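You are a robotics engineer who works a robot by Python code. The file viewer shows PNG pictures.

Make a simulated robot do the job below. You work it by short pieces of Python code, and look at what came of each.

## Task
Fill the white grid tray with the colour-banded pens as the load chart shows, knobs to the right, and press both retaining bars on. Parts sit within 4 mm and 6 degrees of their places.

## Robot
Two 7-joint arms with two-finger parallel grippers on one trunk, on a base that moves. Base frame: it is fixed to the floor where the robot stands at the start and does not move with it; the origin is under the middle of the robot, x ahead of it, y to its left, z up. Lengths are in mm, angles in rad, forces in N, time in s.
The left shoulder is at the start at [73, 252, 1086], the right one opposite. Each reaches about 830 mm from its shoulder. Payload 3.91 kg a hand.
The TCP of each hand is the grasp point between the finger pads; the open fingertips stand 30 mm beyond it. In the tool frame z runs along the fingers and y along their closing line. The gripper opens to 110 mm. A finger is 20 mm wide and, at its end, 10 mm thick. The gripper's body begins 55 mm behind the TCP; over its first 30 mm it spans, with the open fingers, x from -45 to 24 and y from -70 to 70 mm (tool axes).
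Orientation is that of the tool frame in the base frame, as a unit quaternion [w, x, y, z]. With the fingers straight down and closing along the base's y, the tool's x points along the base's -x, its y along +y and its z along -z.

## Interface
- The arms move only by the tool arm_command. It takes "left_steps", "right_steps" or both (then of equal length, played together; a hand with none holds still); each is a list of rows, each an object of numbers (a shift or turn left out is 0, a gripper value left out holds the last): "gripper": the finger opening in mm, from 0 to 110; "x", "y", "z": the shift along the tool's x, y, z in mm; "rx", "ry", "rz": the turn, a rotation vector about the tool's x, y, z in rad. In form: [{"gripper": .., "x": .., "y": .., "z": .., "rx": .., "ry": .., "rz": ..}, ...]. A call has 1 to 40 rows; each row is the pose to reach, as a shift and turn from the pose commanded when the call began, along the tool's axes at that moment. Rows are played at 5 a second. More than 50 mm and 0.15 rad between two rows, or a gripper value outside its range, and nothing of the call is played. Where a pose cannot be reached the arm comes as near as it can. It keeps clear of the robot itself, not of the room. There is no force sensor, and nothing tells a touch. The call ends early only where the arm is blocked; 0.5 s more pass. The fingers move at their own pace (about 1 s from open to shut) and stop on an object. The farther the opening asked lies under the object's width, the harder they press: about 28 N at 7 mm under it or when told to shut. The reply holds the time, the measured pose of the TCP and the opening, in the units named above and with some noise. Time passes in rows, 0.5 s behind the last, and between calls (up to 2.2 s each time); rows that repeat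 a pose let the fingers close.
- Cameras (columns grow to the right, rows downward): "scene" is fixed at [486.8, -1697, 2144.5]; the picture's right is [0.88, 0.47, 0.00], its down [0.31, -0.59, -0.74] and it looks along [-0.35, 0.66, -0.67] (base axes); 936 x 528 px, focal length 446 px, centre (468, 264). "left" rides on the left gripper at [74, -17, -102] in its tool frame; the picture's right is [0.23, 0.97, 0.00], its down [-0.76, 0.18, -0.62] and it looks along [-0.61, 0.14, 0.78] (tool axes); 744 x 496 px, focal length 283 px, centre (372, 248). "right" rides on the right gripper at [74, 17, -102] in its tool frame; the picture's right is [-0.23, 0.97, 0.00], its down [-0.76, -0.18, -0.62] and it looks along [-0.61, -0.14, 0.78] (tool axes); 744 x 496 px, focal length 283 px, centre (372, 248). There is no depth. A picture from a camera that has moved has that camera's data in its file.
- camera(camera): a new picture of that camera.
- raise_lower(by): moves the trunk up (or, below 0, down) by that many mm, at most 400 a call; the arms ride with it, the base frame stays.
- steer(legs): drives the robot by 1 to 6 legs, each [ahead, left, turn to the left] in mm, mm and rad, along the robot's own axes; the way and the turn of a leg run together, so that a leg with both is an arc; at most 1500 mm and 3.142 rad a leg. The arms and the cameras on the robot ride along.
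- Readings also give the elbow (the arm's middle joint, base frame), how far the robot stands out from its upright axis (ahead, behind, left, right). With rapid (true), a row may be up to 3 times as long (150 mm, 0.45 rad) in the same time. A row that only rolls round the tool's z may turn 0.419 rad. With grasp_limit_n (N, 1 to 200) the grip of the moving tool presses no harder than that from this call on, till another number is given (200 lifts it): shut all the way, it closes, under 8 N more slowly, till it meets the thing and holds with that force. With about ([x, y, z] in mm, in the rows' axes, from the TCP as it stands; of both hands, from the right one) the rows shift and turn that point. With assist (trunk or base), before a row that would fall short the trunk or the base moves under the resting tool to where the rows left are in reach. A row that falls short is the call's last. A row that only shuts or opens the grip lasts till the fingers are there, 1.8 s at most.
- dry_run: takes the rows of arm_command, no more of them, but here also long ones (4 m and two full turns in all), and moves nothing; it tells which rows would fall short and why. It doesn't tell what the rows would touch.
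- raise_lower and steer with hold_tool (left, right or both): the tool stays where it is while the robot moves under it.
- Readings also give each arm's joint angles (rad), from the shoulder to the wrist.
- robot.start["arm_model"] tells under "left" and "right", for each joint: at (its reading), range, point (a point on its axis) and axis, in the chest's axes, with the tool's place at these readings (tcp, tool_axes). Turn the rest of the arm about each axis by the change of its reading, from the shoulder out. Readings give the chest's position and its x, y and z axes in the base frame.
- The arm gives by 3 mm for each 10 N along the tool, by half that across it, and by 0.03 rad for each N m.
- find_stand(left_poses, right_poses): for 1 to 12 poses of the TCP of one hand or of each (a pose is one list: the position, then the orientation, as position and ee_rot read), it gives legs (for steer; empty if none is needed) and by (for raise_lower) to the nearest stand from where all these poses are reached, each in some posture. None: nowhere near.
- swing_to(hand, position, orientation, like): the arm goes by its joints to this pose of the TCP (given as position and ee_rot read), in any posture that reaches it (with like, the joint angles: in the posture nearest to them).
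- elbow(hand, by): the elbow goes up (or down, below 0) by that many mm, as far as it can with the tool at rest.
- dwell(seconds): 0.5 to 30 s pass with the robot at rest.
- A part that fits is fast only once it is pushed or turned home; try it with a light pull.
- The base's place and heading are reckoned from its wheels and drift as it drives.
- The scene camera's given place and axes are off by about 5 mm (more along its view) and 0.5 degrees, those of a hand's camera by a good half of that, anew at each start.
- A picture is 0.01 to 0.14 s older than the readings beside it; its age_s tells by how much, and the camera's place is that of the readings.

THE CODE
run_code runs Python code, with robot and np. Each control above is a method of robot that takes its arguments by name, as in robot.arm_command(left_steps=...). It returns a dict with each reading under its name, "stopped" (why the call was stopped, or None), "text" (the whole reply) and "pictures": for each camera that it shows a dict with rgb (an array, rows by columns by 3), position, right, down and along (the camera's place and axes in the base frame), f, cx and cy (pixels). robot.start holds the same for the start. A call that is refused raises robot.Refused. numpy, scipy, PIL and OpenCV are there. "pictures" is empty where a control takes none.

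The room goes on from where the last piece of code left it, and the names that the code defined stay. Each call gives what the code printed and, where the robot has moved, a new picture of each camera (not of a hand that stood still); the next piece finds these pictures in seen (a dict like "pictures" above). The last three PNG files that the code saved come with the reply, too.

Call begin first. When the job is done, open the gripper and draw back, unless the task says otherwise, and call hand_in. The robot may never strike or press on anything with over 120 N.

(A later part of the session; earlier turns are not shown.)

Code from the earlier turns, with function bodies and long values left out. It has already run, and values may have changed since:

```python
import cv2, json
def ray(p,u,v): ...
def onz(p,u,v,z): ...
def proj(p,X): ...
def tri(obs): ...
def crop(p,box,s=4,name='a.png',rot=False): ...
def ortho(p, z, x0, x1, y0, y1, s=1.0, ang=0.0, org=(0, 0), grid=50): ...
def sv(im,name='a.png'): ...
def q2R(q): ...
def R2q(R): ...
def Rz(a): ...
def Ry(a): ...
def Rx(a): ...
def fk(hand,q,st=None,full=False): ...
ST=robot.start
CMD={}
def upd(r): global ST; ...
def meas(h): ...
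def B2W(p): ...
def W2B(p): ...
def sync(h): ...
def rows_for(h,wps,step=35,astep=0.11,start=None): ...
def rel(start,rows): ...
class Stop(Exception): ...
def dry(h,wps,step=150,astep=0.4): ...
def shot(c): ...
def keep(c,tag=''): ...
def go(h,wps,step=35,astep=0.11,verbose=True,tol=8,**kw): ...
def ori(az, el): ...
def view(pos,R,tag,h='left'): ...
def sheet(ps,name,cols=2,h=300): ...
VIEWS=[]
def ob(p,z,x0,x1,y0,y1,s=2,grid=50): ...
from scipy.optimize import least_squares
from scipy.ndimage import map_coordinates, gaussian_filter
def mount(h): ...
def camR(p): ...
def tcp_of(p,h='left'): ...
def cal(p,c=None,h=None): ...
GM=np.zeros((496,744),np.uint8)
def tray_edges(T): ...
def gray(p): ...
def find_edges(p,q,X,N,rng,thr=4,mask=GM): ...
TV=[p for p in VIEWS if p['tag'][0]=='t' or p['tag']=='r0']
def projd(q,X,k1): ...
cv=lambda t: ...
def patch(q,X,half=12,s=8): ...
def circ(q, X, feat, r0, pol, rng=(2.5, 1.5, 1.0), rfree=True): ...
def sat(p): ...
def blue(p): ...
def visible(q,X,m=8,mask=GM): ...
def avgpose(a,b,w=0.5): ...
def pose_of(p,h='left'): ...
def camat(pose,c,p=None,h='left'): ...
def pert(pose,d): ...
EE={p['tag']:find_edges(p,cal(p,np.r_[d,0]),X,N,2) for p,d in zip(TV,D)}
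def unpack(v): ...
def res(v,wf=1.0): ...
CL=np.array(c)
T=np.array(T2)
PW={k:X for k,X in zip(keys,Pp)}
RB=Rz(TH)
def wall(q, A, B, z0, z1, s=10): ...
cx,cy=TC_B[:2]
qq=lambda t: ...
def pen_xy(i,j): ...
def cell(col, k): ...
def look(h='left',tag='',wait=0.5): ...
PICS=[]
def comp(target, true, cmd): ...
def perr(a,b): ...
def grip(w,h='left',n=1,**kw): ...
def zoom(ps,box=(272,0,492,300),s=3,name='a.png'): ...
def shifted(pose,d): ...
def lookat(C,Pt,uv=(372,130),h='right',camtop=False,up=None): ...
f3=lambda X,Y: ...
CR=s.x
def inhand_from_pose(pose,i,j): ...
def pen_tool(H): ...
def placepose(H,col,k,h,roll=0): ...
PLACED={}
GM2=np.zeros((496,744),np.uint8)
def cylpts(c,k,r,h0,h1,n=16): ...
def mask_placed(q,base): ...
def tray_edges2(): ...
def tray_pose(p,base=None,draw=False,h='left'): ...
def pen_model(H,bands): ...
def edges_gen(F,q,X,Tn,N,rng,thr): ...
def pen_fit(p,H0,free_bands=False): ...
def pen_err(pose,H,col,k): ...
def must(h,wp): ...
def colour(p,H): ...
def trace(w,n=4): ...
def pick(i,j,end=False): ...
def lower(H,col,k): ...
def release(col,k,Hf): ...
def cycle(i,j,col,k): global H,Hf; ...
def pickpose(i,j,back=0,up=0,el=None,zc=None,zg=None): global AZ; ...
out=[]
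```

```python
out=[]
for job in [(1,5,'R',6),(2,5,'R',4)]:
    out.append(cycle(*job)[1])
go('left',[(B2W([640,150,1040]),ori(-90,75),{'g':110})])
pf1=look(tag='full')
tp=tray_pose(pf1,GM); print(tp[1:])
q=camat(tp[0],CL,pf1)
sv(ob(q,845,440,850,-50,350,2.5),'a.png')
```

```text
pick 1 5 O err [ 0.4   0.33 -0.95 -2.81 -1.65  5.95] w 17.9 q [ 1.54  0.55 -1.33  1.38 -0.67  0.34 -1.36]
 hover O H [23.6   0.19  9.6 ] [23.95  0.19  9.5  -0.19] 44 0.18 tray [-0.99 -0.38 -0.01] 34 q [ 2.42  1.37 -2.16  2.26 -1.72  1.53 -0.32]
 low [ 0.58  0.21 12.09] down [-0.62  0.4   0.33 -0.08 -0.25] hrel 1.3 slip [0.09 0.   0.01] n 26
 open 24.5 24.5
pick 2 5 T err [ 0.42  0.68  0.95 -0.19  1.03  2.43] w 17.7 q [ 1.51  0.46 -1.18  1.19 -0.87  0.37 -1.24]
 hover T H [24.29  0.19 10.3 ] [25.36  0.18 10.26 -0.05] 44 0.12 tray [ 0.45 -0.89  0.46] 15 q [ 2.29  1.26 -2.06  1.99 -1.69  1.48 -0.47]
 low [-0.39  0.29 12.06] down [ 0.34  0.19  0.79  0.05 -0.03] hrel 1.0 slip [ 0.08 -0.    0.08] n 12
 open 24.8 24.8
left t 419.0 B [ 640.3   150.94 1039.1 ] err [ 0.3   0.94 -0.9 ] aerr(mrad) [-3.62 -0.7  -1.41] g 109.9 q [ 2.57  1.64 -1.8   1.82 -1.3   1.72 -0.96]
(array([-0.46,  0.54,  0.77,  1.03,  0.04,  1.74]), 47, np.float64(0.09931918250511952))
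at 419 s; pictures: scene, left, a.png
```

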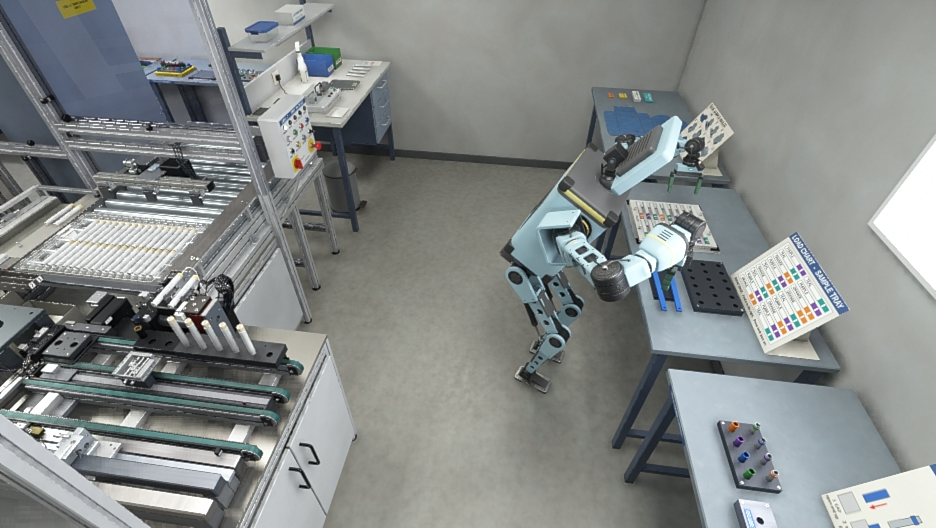

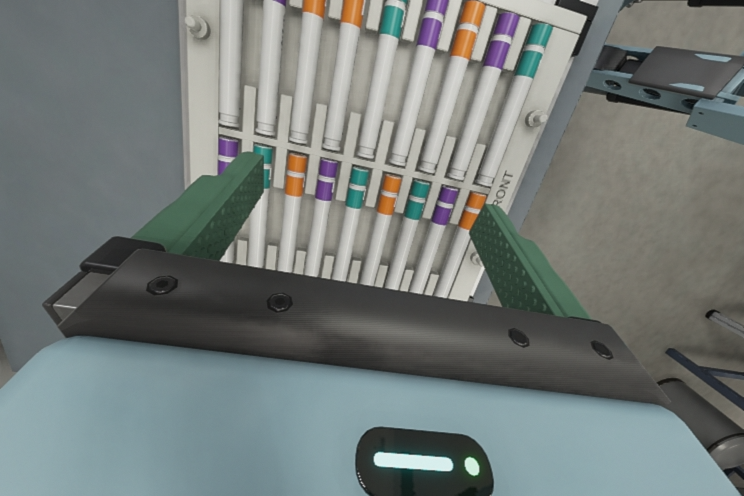

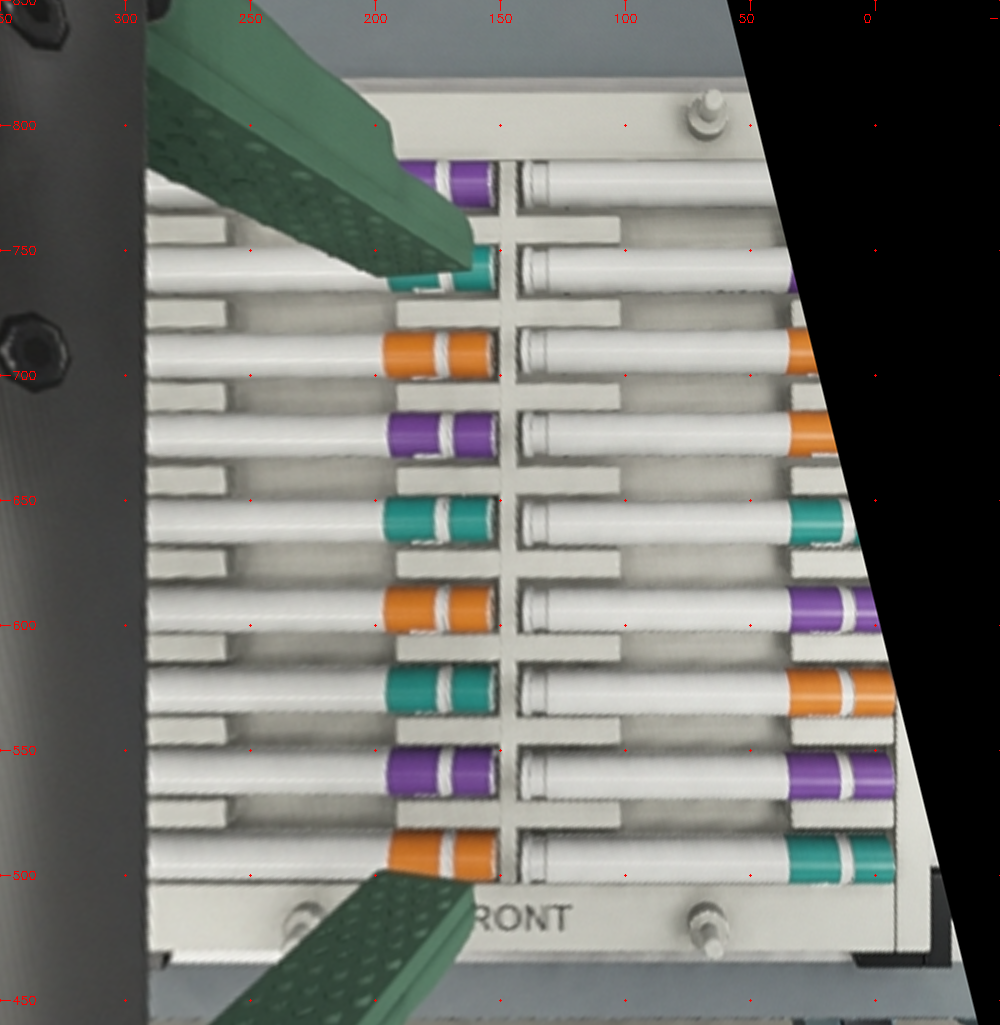

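```python
pp=[p for p in PICS if p['tag']=='pre00'][0]
ims=[wall(qq('b1'),(569.1+25-0.4,-127.9+9),(569.1-25-0.4,-127.9+9),810,855),wall(pp['q'],(569.1+25,-127.9+9),(569.1-25,-127.9+9),810,855),wall(qq('r5'),(554.4-10+2.3,-400),(554.4-10,-450),810,855),
 wall(qq('r4'),(569.1+10,-120),(569.1+10-2.3,-170),810,855),wall(qq('b2'),(554.4+10+4.6,-350),(554.4+10+2.3,-400),810,855),wall(qq('b1'),(496.1+10,-180),(496.1+10,-230),810,855)]
ims=[i[:450,:495] for i in ims]
sheet(ims,'a.png',3)
sv(np.hstack([ob(qq('b1'),842.4,460,600,-260,-100,5,20),ob(qq('b2'),842.4,460,600,-480,-320,5,20)]),'b.png')
tiles=[]
for sx in (-1,1):
  for sy in (-1,1):
    X=B2W([cx+sx*161.5,cy+sy*80.75,859.5])
    for p in VIEWS:
        if p['tag'] in EE and visible(p['q'],X) :
            im=patch(p['q'],X,10,8); cv2.circle(im,(80,80),32,(255,0,0),1); cv2.putText(im,p['tag']+' %d %d'%(sx,sy),(0,10),0,0.4,(255,0,0)); tiles.append(im)
sheet(tiles,'c.png',8)
```

```text
at 419 s; pictures: a.png, b.png, c.png
```

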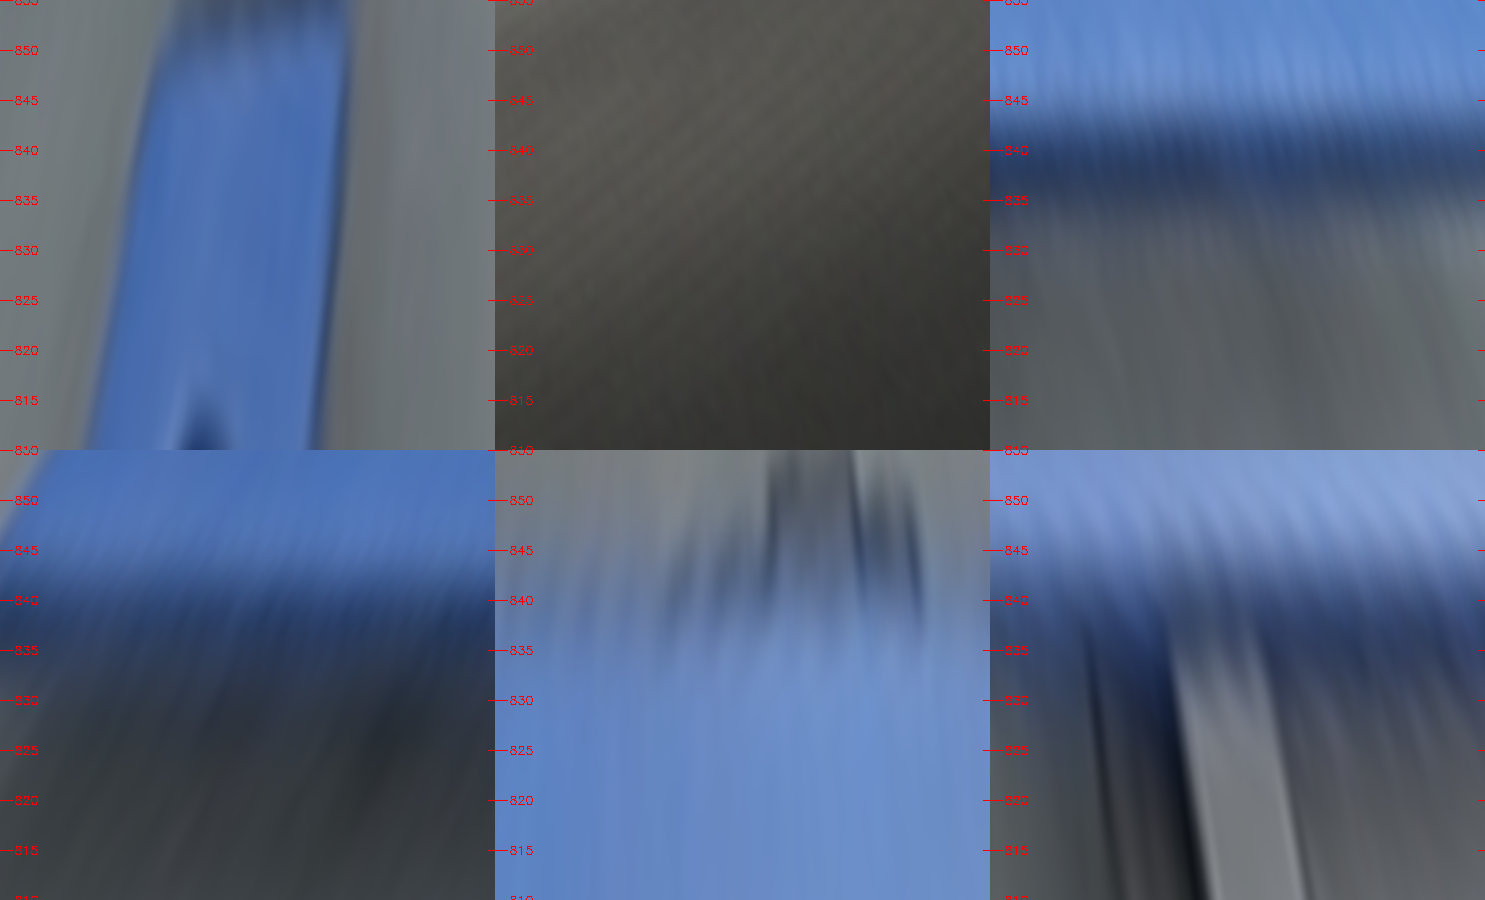

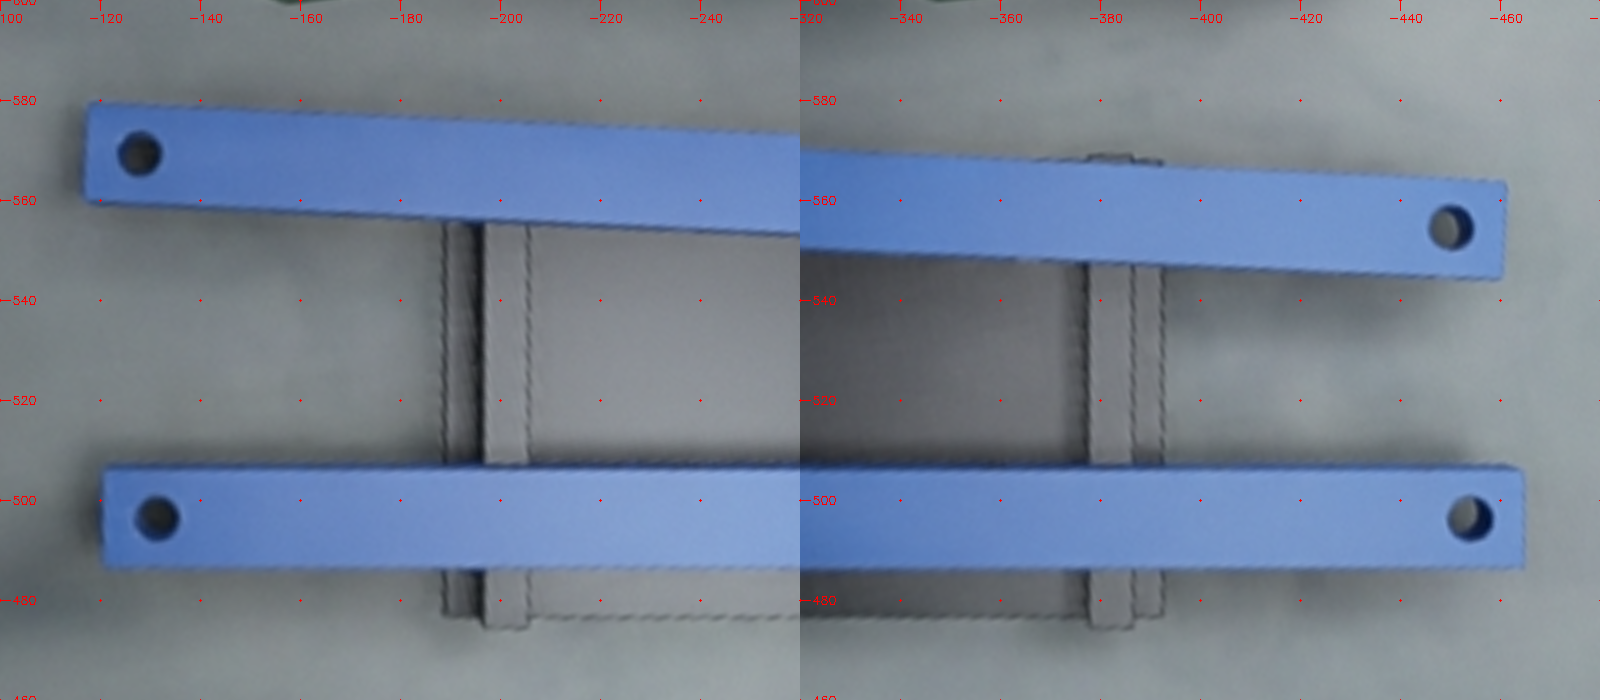

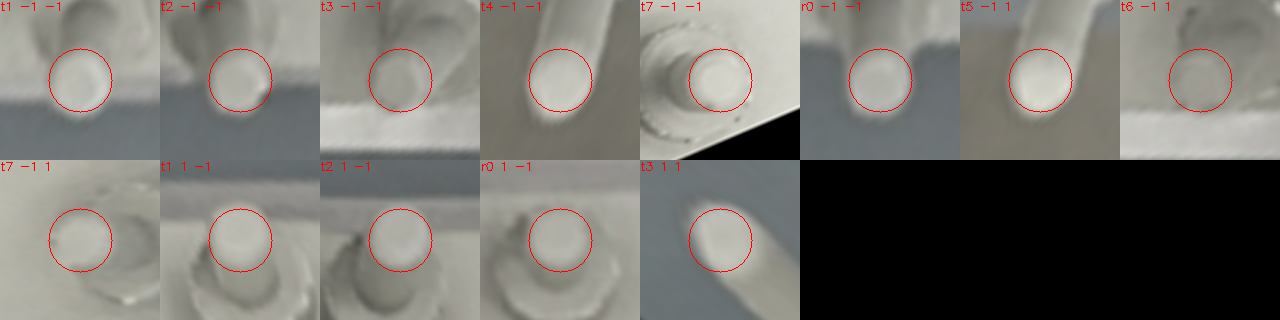

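```python
def barframe(ha,hb):
    a,b=W2B(PW[('h',ha)]),W2B(PW[('h',hb)]); c=(a+b)/2; c[2]=842.4; d=b-a
    return c,np.degrees(np.arctan2(d[1],d[0]))
BARS={'A':barframe(1,3),'B':barframe(2,4)}; print(BARS)
ZT=24.0
def barpick(n,up=0):
    c,az=BARS[n]; return B2W(c+[0,0,ZT+up]),ori(az,90)
wp=[(*barpick('B',110),{'g':44}),barpick('B',22)]
must('left',wp+[barpick('B')])
def barplace(col,h,az=0,Hb=None):
    # pose of the tool with the bar's top h above its seat (856)
    c,Rb=Hb or (np.array([0,0,ZT]),np.eye(3))
    Rm=ori(az,90)@Rb.T
    return B2W([cx,cy+(80.75 if col=='L' else -80.75),856+h])-Rm@c,Rm
for col in 'RL':
  for az in (0,-180): print(col,az,dry('left',wp+[barpick('B',90),barplace(col,70,az),barplace(col,0,az)]))
go('left',wp)
p=look(tag='barpre'); print(perr(p['pose'],barpick('B',22)))
```

```text
{'A': (array([ 561.73, -289.15,  842.4 ]), np.float64(-92.61545547521469)), 'B': (array([ 496.11, -292.8 ,  842.4 ]), np.float64(-89.99439239092223))}
R 0 every row is in reach
R -180 every row is in reach
L 0 every row is in reach
L -180 every row is in reach
left t 423.4 B [ 499.22 -292.74  889.9 ] err [3.11 0.06 1.5 ] aerr(mrad) [-1.65 -1.14  5.36] g 43.7 q [ 2.23  0.34 -1.94  1.97 -1.52  1.22  0.38]
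[ 2.42  0.41  1.67 -1.75 -1.02  5.91]
at 424 s; pictures: scene, left
```

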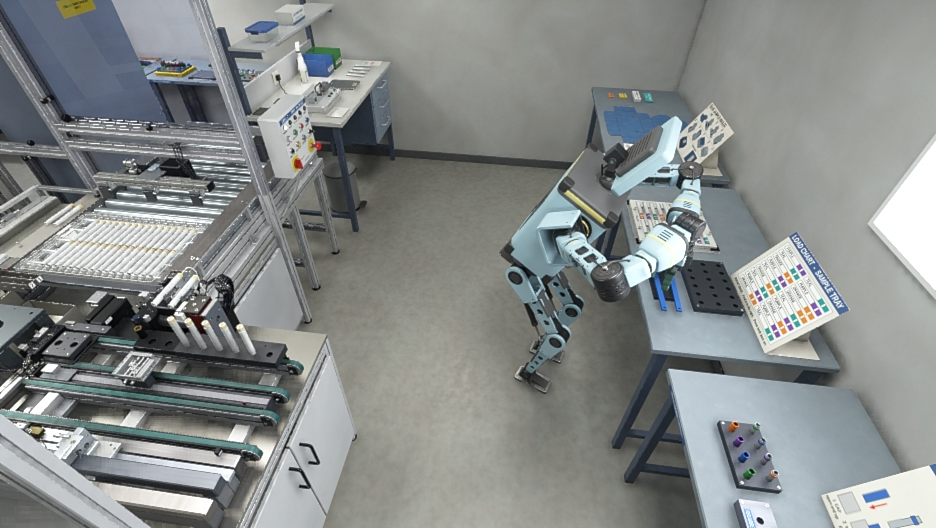

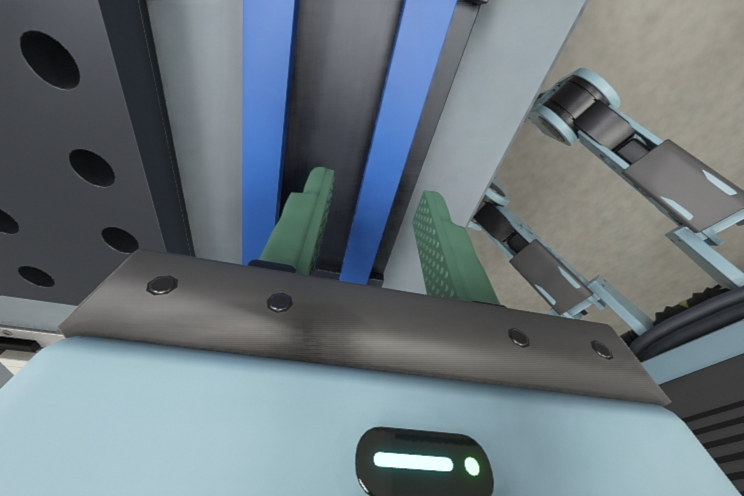

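```python
def settle(tgt,p,tolp=(0.8,0.8,0.8),tolr=5,n=4,step=10):
    for it in range(n):
        go('left',[comp(tgt,p['pose'],CMD['left'])],step=step,verbose=False)
        p=look(tag='settle'); e=perr(p['pose'],tgt); print('  ',e)
        if np.all(np.abs(e[:3])<tolp) and np.abs(e[3:]).max()<tolr: break
    return p
pg0=settle(barpick('B'),p)
print(grip(0,grasp_limit_n=200))
pg1=look(tag='barclosed'); print(perr(pg1['pose'],barpick('B')),pg1['g'])
zoom([pg0,pg1],(222,0,522,300),2)
```

```text
[-0.28 -0.94  0.41 -1.15  0.93 -2.79]
   [-0.37  0.62  0.54 -1.34  0.73 -2.52]
18.6
[-0.27  0.57  0.63 -1.7  -0.78 -2.47] 18.6
at 428 s; pictures: scene, left, a.png
```

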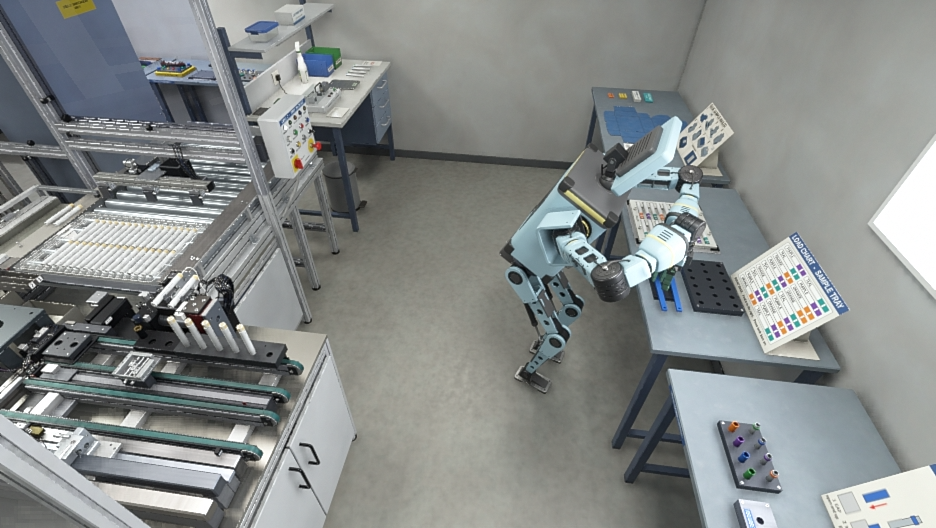

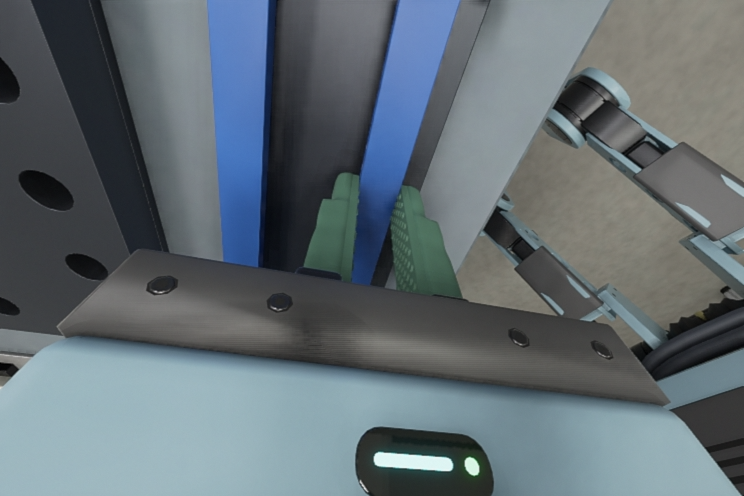

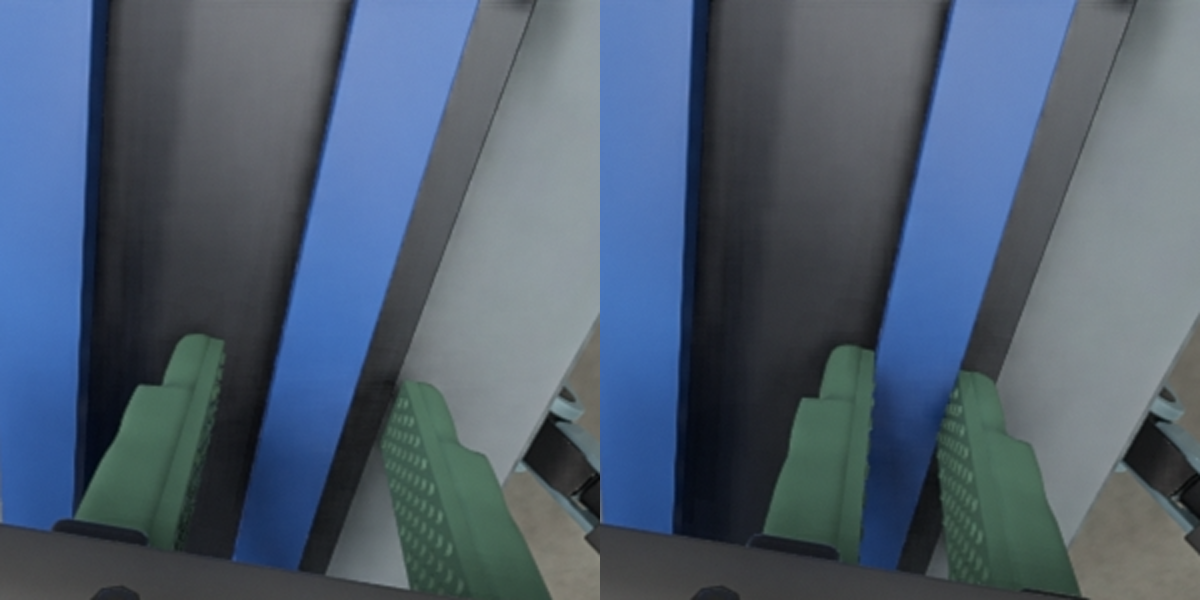

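```python
def bar_from_pose(pose,n):
    c,az=BARS[n]; ct=pose[1].T@(B2W(c)-pose[0]); k=pose[1].T@ori(az,90)[:,0]
    return np.array([ct[0],0,ct[2],np.arcsin(-k[2]),0.])   # x, y, z of the top's centre; pitch; yaw
def bar_T(Hb): return Hb[:3].copy(), Rz(Hb[4])@Ry(Hb[3])
def blueness(p):
    if 'bn' not in p: a=p['rgb'].astype(float); p['bn']=gaussian_filter(a[...,2]-a[...,0],0.5)
    return p['bn']
def bar_model(Hb,w=10):
    c,Rb=bar_T(Hb); X=[];N=[]
    for x in np.arange(18,72,3): X+= [(x,w,0),(x,-w,0)]; N+=[(0,1,0),(0,-1,0)]
    for x in np.arange(-60,-24,5): X+=[(x,w,0)]; N+=[(0,1,0)]
    return c+np.array(X)@Rb.T,np.tile(Rb[:,0],(len(X),1)),np.array(N)@Rb.T
HB=bar_from_pose(pg1['pose'],'B'); print(HB)
c0=CMD['left']
go('left',[(*shifted(c0,[0,0,12]),{'step':6}),(*shifted(c0,[0,0,85]),{'step':25})])
pg2=look(tag='barup')
go('left',[barplace('R',70,0,bar_T(HB)),barplace('R',25,0,bar_T(HB))],step=30,astep=0.1)
pg3=look(tag='barhov')
zoom([pg1,pg2,pg3],(322,0,482,300),3)
```

```text
[ 0.53  0.   24.63 -0.    0.  ]
left t 429.1 B [ 494.96 -292.41  950.2 ] err [ 0.99 -0.14  0.88] aerr(mrad) [-4.03  1.57  1.27] g 18.6 q [ 2.31  0.36 -1.86  1.99 -1.41  1.3   0.36]
left t 433.5 B [641.1   65.43 905.8 ] err [ 1.02 -1.12  0.17] aerr(mrad) [-3.05 -3.84  2.22] g 18.6 q [ 2.34  1.4  -2.05  2.   -1.6   1.39  0.95]
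at 434 s; pictures: scene, left, a.png
```

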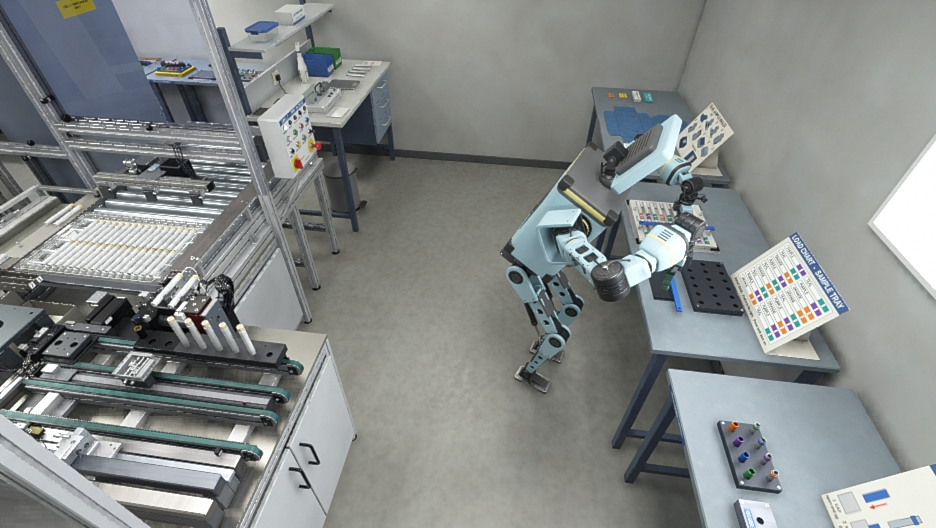

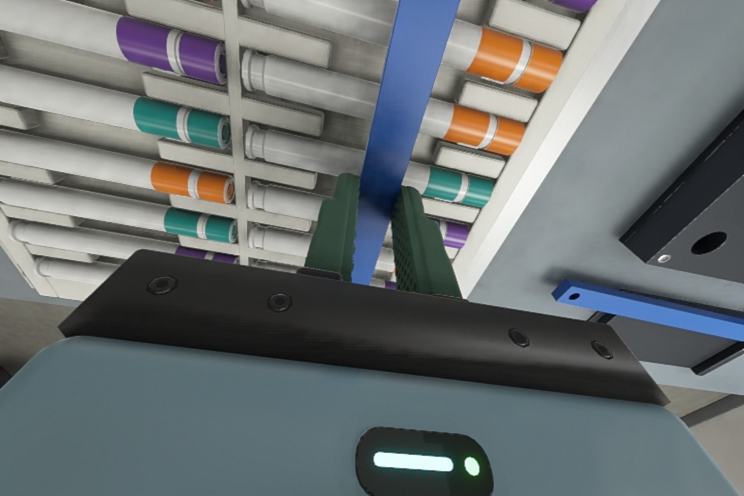

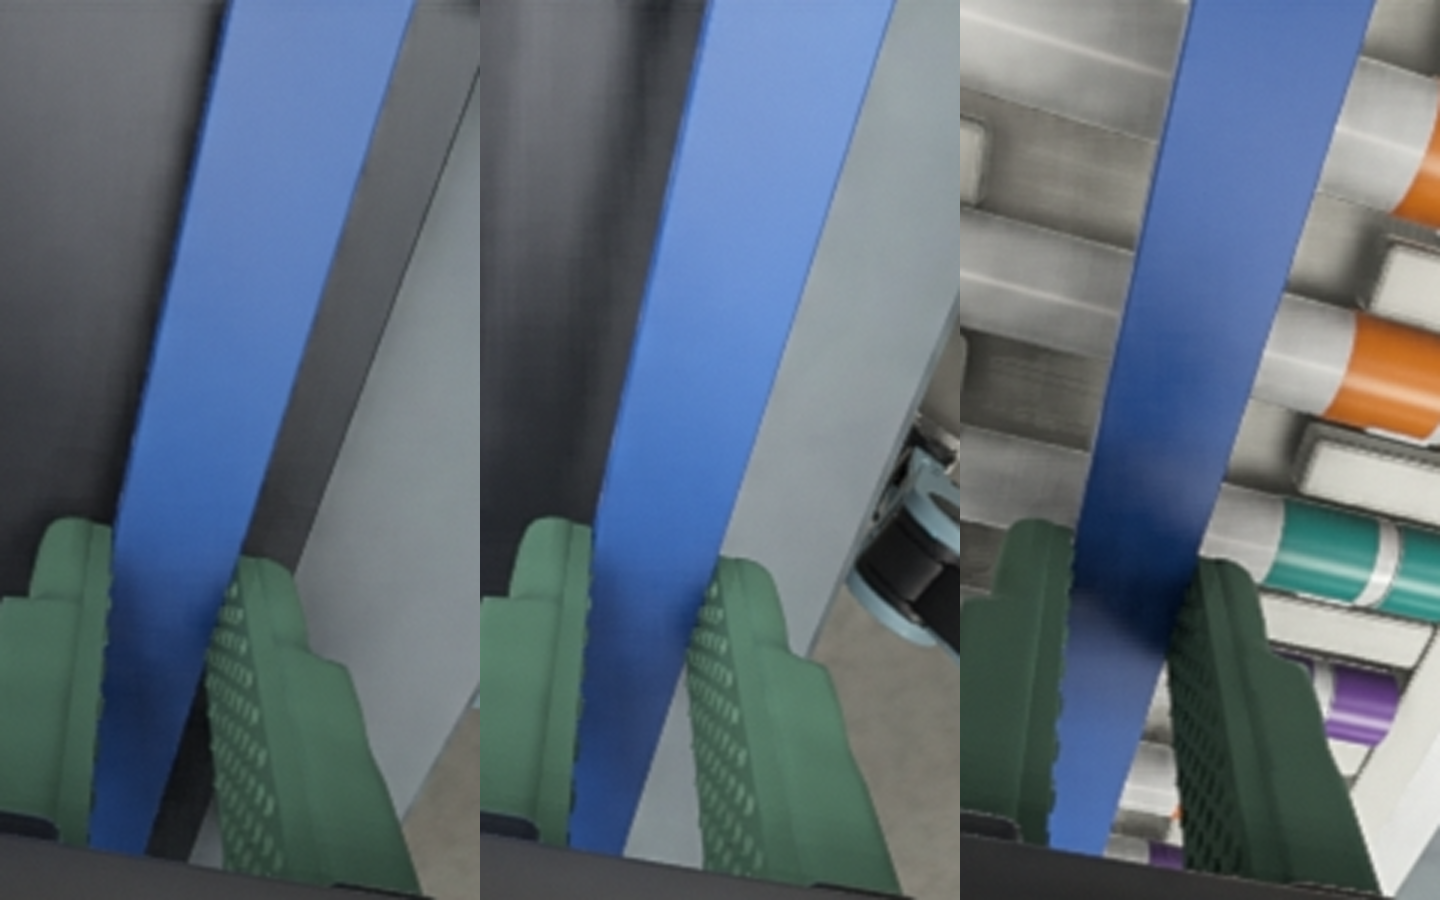

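```python
from scipy.spatial import cKDTree
def boxpts(x0,x1,y0,y1,z0,z1,s=10):
    g=np.stack(np.meshgrid(*[np.linspace(a,b,max(2,int((b-a)/s)+1)) for a,b in((x0,x1),(y0,y1),(z0,z1))]),-1); return g.reshape(-1,3)
def hand_pts(pose,g,h):
    s=-1 if h=='left' else 1
    Pp=np.vstack([boxpts(-10,10,g/2,g/2+17,-55,31),boxpts(-10,10,-g/2-17,-g/2,-55,31),boxpts(-48,26,-78,78,-110,-55),boxpts(-55,55,-55,55,-250,-110),boxpts(55,100,s*17-20,s*17+20,-135,-90)])
    return pose[0]+Pp@pose[1].T
def clear(poseR,col='R'):
    lp=hand_pts(barplace(col,8),20,'left'); y=cy+(80.75 if col=='L' else -80.75)
    bp=boxpts(cx-172,cx+172,y-10,y+10,848,885)@RB.T
    Pp=hand_pts(poseR,110,'right')
    return cKDTree(np.vstack([lp,bp])).query(Pp)[0].min(),Pp[:,2].min()
sync('right')
cands=[]
for tgtp,Cs in [((479,66,865),[(420,-60,1010),(450,-90,1000),(400,-20,1030),(400,-100,1000)]),((640,66,865),[(600,-170,1010),(560,-150,1020),(640,-170,1020)]),((802,66,865),[(720,-90,1000),(690,-100,1010)])]:
  for C in Cs:
    for top in (True,False):
        tg=lookat(C,tgtp,(372,110),camtop=top); cl=clear(tg)
        mid=(B2W([470,-330,1090]),tg[1])
        print(tgtp,C,top,W2B(tg[0]),np.round(cl),dry('right',[mid,tg])[:110] if cl[0]>25 and cl[1]>870 else '-')
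```

```text
(479, 66, 865) (420, -60, 1010) True [427.74 -14.87 891.15] [ 69. 864.] -
(479, 66, 865) (420, -60, 1010) False [480.56  40.74 960.97] [ 26. 926.] right hand would fall short: row 4, 7 (row 4: joint 7 at its end (1 is at the shoulder); short by 7.0 mm and 0
(479, 66, 865) (450, -90, 1000) True [448.3  -32.8  886.22] [ 71. 861.] -
(479, 66, 865) (450, -90, 1000) False [484.09  27.01 963.02] [ 22. 929.] -
(479, 66, 865) (400, -20, 1030) True [408.69   7.38 905.92] [ 68. 875.] right hand would fall short: row 9 (row 9: the arm would meet the robot's body; short by 63.0 mm and 0.0 rad; 
(479, 66, 865) (400, -20, 1030) False [482.23  51.6  964.18] [ 28. 928.] right hand would fall short: row 6, 7 (row 6: the arm would meet the robot's body; short by 19.0 mm and 0.0 ra
(479, 66, 865) (400, -100, 1000) True [416.52 -37.08 890.51] [ 91. 867.] -
(479, 66, 865) (400, -100, 1000) False [464.07   6.4  971.79] [ 52. 939.] right hand would fall short: row 5, 8 (row 5: joint 7 at its end (1 is at the shoulder); short by 14.0 mm and 
(640, 66, 865) (600, -170, 1010) True [600.3  -95.64 906.6 ] [ 68. 878.] every row is in reach
(640, 66, 865) (600, -170, 1010) False [632.95 -48.17 992.86] [ 12. 962.] -
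(640, 66, 865) (560, -150, 1020) True [572.37 -81.69 913.22] [ 69. 887.] every row is in reach
(640, 66, 865) (560, -150, 1020) False [614.67 -37.31 996.89] [ 18. 965.] -
(640, 66, 865) (640, -170, 1020) True [ 627.87 -100.45  914.  ] [ 65. 887.] every row is in reach
(640, 66, 865) (640, -170, 1020) False [652.13 -45.09 998.29] [  8. 967.] -
(802, 66, 865) (720, -90, 1000) True [737.97 -29.76 889.23] [ 15. 865.] -
(802, 66, 865) (720, -90, 1000) False [787.97  13.24 969.29] [  7. 936.] -
(802, 66, 865) (690, -100, 1010) True [716.1  -39.63 900.94] [ 14. 877.] -
(802, 66, 865) (690, -100, 1010) False [769.29  -4.17 982.62] [  2. 950.] -
at 434 s; pictures: scene
```

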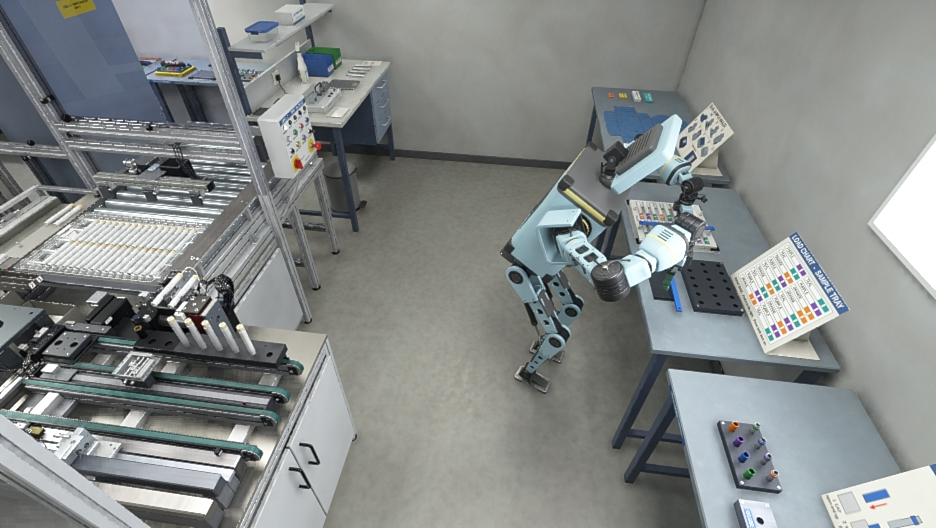

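```python
tg=lookat((545,-125,1010),(590,66,865),(372,110),camtop=True); print(W2B(tg[0]),clear(tg))
mid=(B2W([490,-330,1060]),tg[1]); mid2=(tg[0]+B2W([-10,-60,50]),tg[1])
must('right',[mid,mid2,tg])
go('right',[mid,mid2]); print(W2B(ST['right_elbow']))
go('right',[tg],step=20); print(W2B(ST['right_elbow']))
pr=look('right','barside'); pl=look('left','barside'); print(perr(pl['pose'],pg3['pose']))
crop(pr,(0,0,744,280),2,'a.png')
```

```text
[547.78 -60.32 900.32] (np.float64(55.95092872417878), np.float64(877.0020372533231))
right t 439.3 B [ 537.4  -117.73  951.3 ] err [-0.37  2.6   0.98] aerr(mrad) [ 1.95 -2.26 -2.08] g 109.9 q [ 2.15 -0.01 -2.04  1.71 -1.09 -0.06 -0.43]
[ 389.13 -539.44 1168.4 ]
right t 440.6 B [548.13 -60.52 902.6 ] err [ 0.36 -0.2   2.28] aerr(mrad) [ 0.46 -3.03 -2.83] g 109.9 q [ 2.01 -0.19 -2.06  1.49 -1.1  -0.07 -0.46]
[ 398.68 -481.69 1118.9 ]
[-0.   -0.01  0.   -0.02  0.06  0.06]
at 442 s; pictures: scene, right, a.png
```

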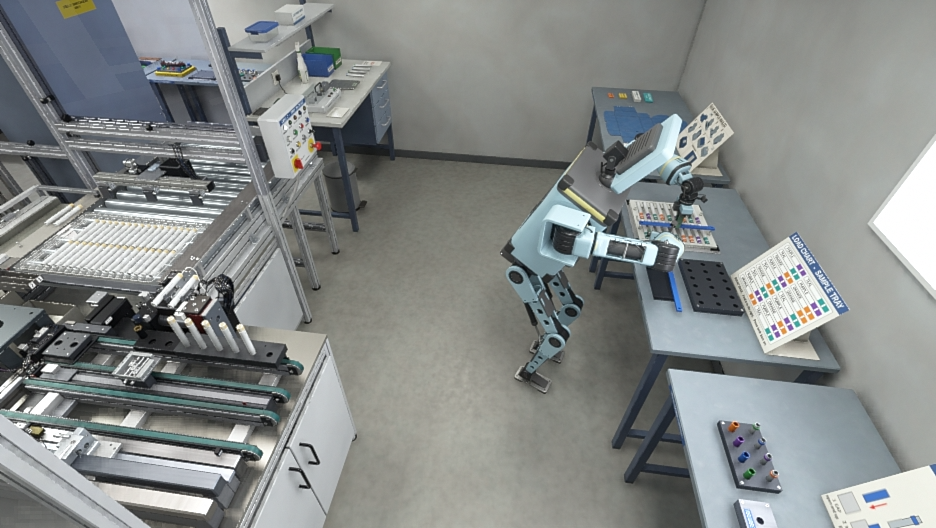

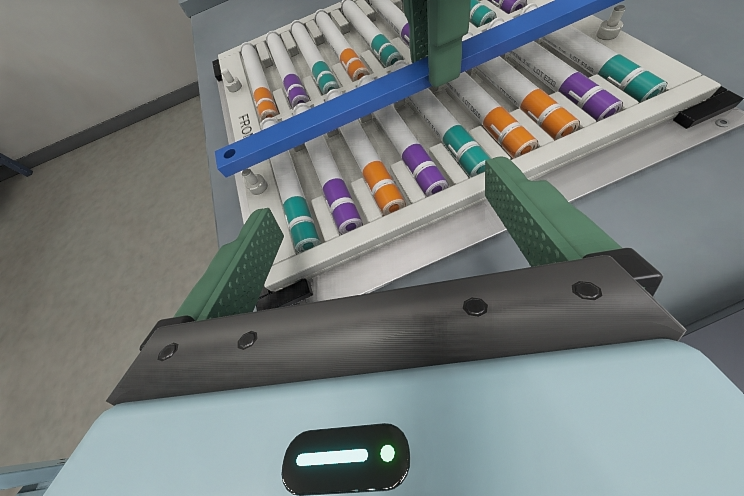

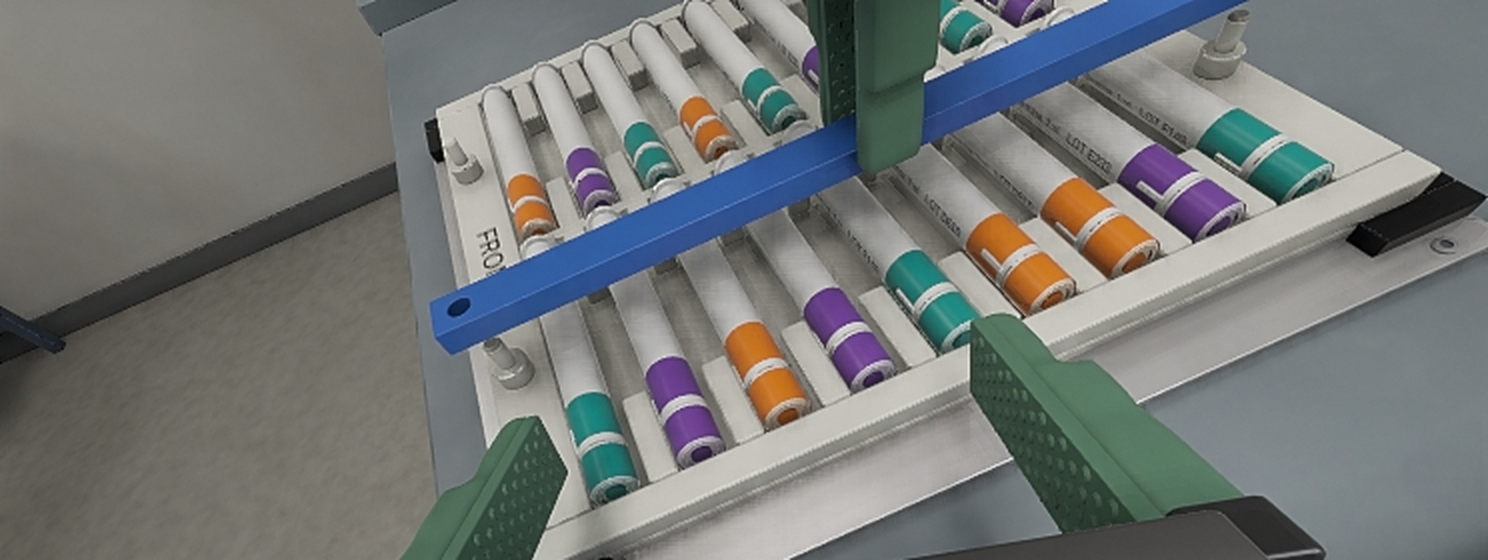

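```python
tg=lookat((545,-120,1008),(590,66,865),(365,132),camtop=True); print(W2B(tg[0]),clear(tg))
go('right',[tg],step=10,astep=0.03)
def rail_edges(v):
    ui,uo,vo=v; S=[]
    for s in(-1,1):
        for vv in list(range(-150,151,20)):
            if abs(abs(vv)-81)>20 and abs(vv)>9: S+=[(s*ui,vv,-s,0),(s*uo,vv,s,0)]
        for u in range(-150,151,20): S+=[(u,s*vo,0,s)]
    S=np.array(S,float); Rr=RB@Rz(T[2]/1000)
    return B2W([T[0],T[1],T[3]])+np.c_[S[:,:2],0*S[:,0]]@Rr.T,np.c_[S[:,2:],0*S[:,0]]@Rr.T
rv=np.array([147.5,175.5,171.5])
for rng in(5,3,2):
    X,N=rail_edges(rv); Es=[find_edges(p,p['q'],X,N,rng) for p in TV]
    s=least_squares(lambda v:np.concatenate([((proj(p['q'],rail_edges(v)[0][e[:,0].astype(int)])-e[:,1:3])*e[:,3:5]).sum(1) for p,e in zip(TV,Es)]),rv,loss='cauchy',f_scale=0.4); rv=s.x
print(rv,np.median(abs(s.fun)),len(s.fun))
def tray_edges2():
    a,b=tray_edges(T),rail_edges(rv); return np.vstack([a[0],b[0]]),np.vstack([a[1],b[1]])
def mask_placed(q,base):
    m=base.copy()
    for (col,k) in PLACED:
        Pp=cylpts(B2W(cell(col,k)),B2W([0,-1,0]),10.2,-76,76); Pp=Pp[(Pp-q['position'])@q['along']>5]
        if len(Pp)>2: cv2.fillConvexPoly(m,cv2.convexHull(np.clip(proj(q,Pp),-5000,5000).astype(np.int32)),1)
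    return m
def mask_col(p):
    a=p['rgb'].astype(int); m=((a[...,2]-a[...,0]>45)&(a[...,2]-a[...,1]>20))|((a[...,1]-a[...,0]>12)&(a[...,1]-a[...,2]>8))
    return cv2.dilate(m.astype(np.uint8),np.ones((7,7),np.uint8))
GMR=np.zeros((496,744),np.uint8); cv2.fillPoly(GMR,[np.array([(0,496),(105,395),(150,315),(275,290),(520,255),(610,245),(665,270),(690,335),(744,390),(744,496)])],1)
pr=look('right','barside')
def pnp(p,h,base,sig=(0.8,2),rngs=(6,3,2),draw=True):
    C=CL if h=='left' else CR; X,N=tray_edges2(); d=np.zeros(6); mb=base|mask_col(p)
    for rng in rngs:
        q=camat(pert(p['pose'],d),C,None,h); e=find_edges(p,q,X,N,rng,mask=mask_placed(q,mb))
        f=lambda d:np.r_[((proj(camat(pert(p['pose'],d),C,None,h),X[e[:,0].astype(int)])-e[:,1:3])*e[:,3:5]).sum(1)/0.5,d[:3]/sig[0],d[3:]/sig[1]]
        s=least_squares(f,d,loss='cauchy',f_scale=1.5 if rng<6 else 4); d=s.x
    q=camat(pert(p['pose'],d),C,p,h)
    if draw:
        im=cv2.resize(p['rgb'][:320],None,fx=2,fy=2,interpolation=cv2.INTER_CUBIC); uv=proj(q,X[e[:,0].astype(int)])
        for a,rr,n in zip(uv*2,s.fun*0.5,e[:,3:5]):
            cv2.line(im,tuple(a.astype(int)),tuple((a-n*rr*20).astype(int)),(255,0,0),1); cv2.circle(im,tuple(a.astype(int)),1,(0,0,255),-1)
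        p['dbg']=im
    return pert(p['pose'],d),q,np.r_[W2B(d[:3]),W2B(d[3:])],len(e),np.median(abs(s.fun[:-6]))*0.5
a=pnp(pr,'right',GMR,(2.5,5)); print(a[2:]); QR=a[1]
pl=look('left','barhov'); b=pnp(pl,'left',GM2); print(b[2:])
sv(np.vstack([pr['dbg'],pl['dbg']]))
def pegtiles(q,col,s=10):
    out=[]; y=cy+(80.75 if col=='L' else -80.75)
    for sx in(-1,1):
        c=np.array([cx+sx*161.5,y]); vd=c-W2B(q['position'])[:2]; vd/=np.linalg.norm(vd); n=np.array([-vd[1],vd[0]])
        im=wall(q,c+20*n,c-20*n,832,892,s)[:60*s,:40*s-2].copy()
        for o in(-4,4): cv2.line(im,(int((20+o)*s),int(32*s)),(int((20+o)*s),int(44*s)),(255,0,0),1)
        for o in(-8,8): cv2.line(im,(int((20+o)*s),int(44*s)),(int((20+o)*s),int(53*s)),(255,0,0),1)
        out.append(im)
    return np.hstack(out)
sv(pegtiles(QR,'R'),'b.png')
```

```text
[553.46 -50.47 901.63] (np.float64(48.72065792619637), np.float64(874.1707206333093))
right t 442.5 B [552.64 -49.18 903.3 ] err [-0.82  1.29  1.67] aerr(mrad) [-2.66  1.52  1.07] g 109.9 q [ 2.03 -0.24 -2.11  1.47 -1.04 -0.18 -0.46]
[147.37 175.17 172.18] 0.2300742391354052 197
(array([-0.09, -2.21, -2.54,  2.77,  6.6 , -1.21]), 110, np.float64(0.21515547844311067))
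(array([0.45, 0.36, 0.09, 0.39, 0.99, 2.6 ]), 58, np.float64(0.27911067321717353))
at 443 s; pictures: scene, right, a.png, b.png
```

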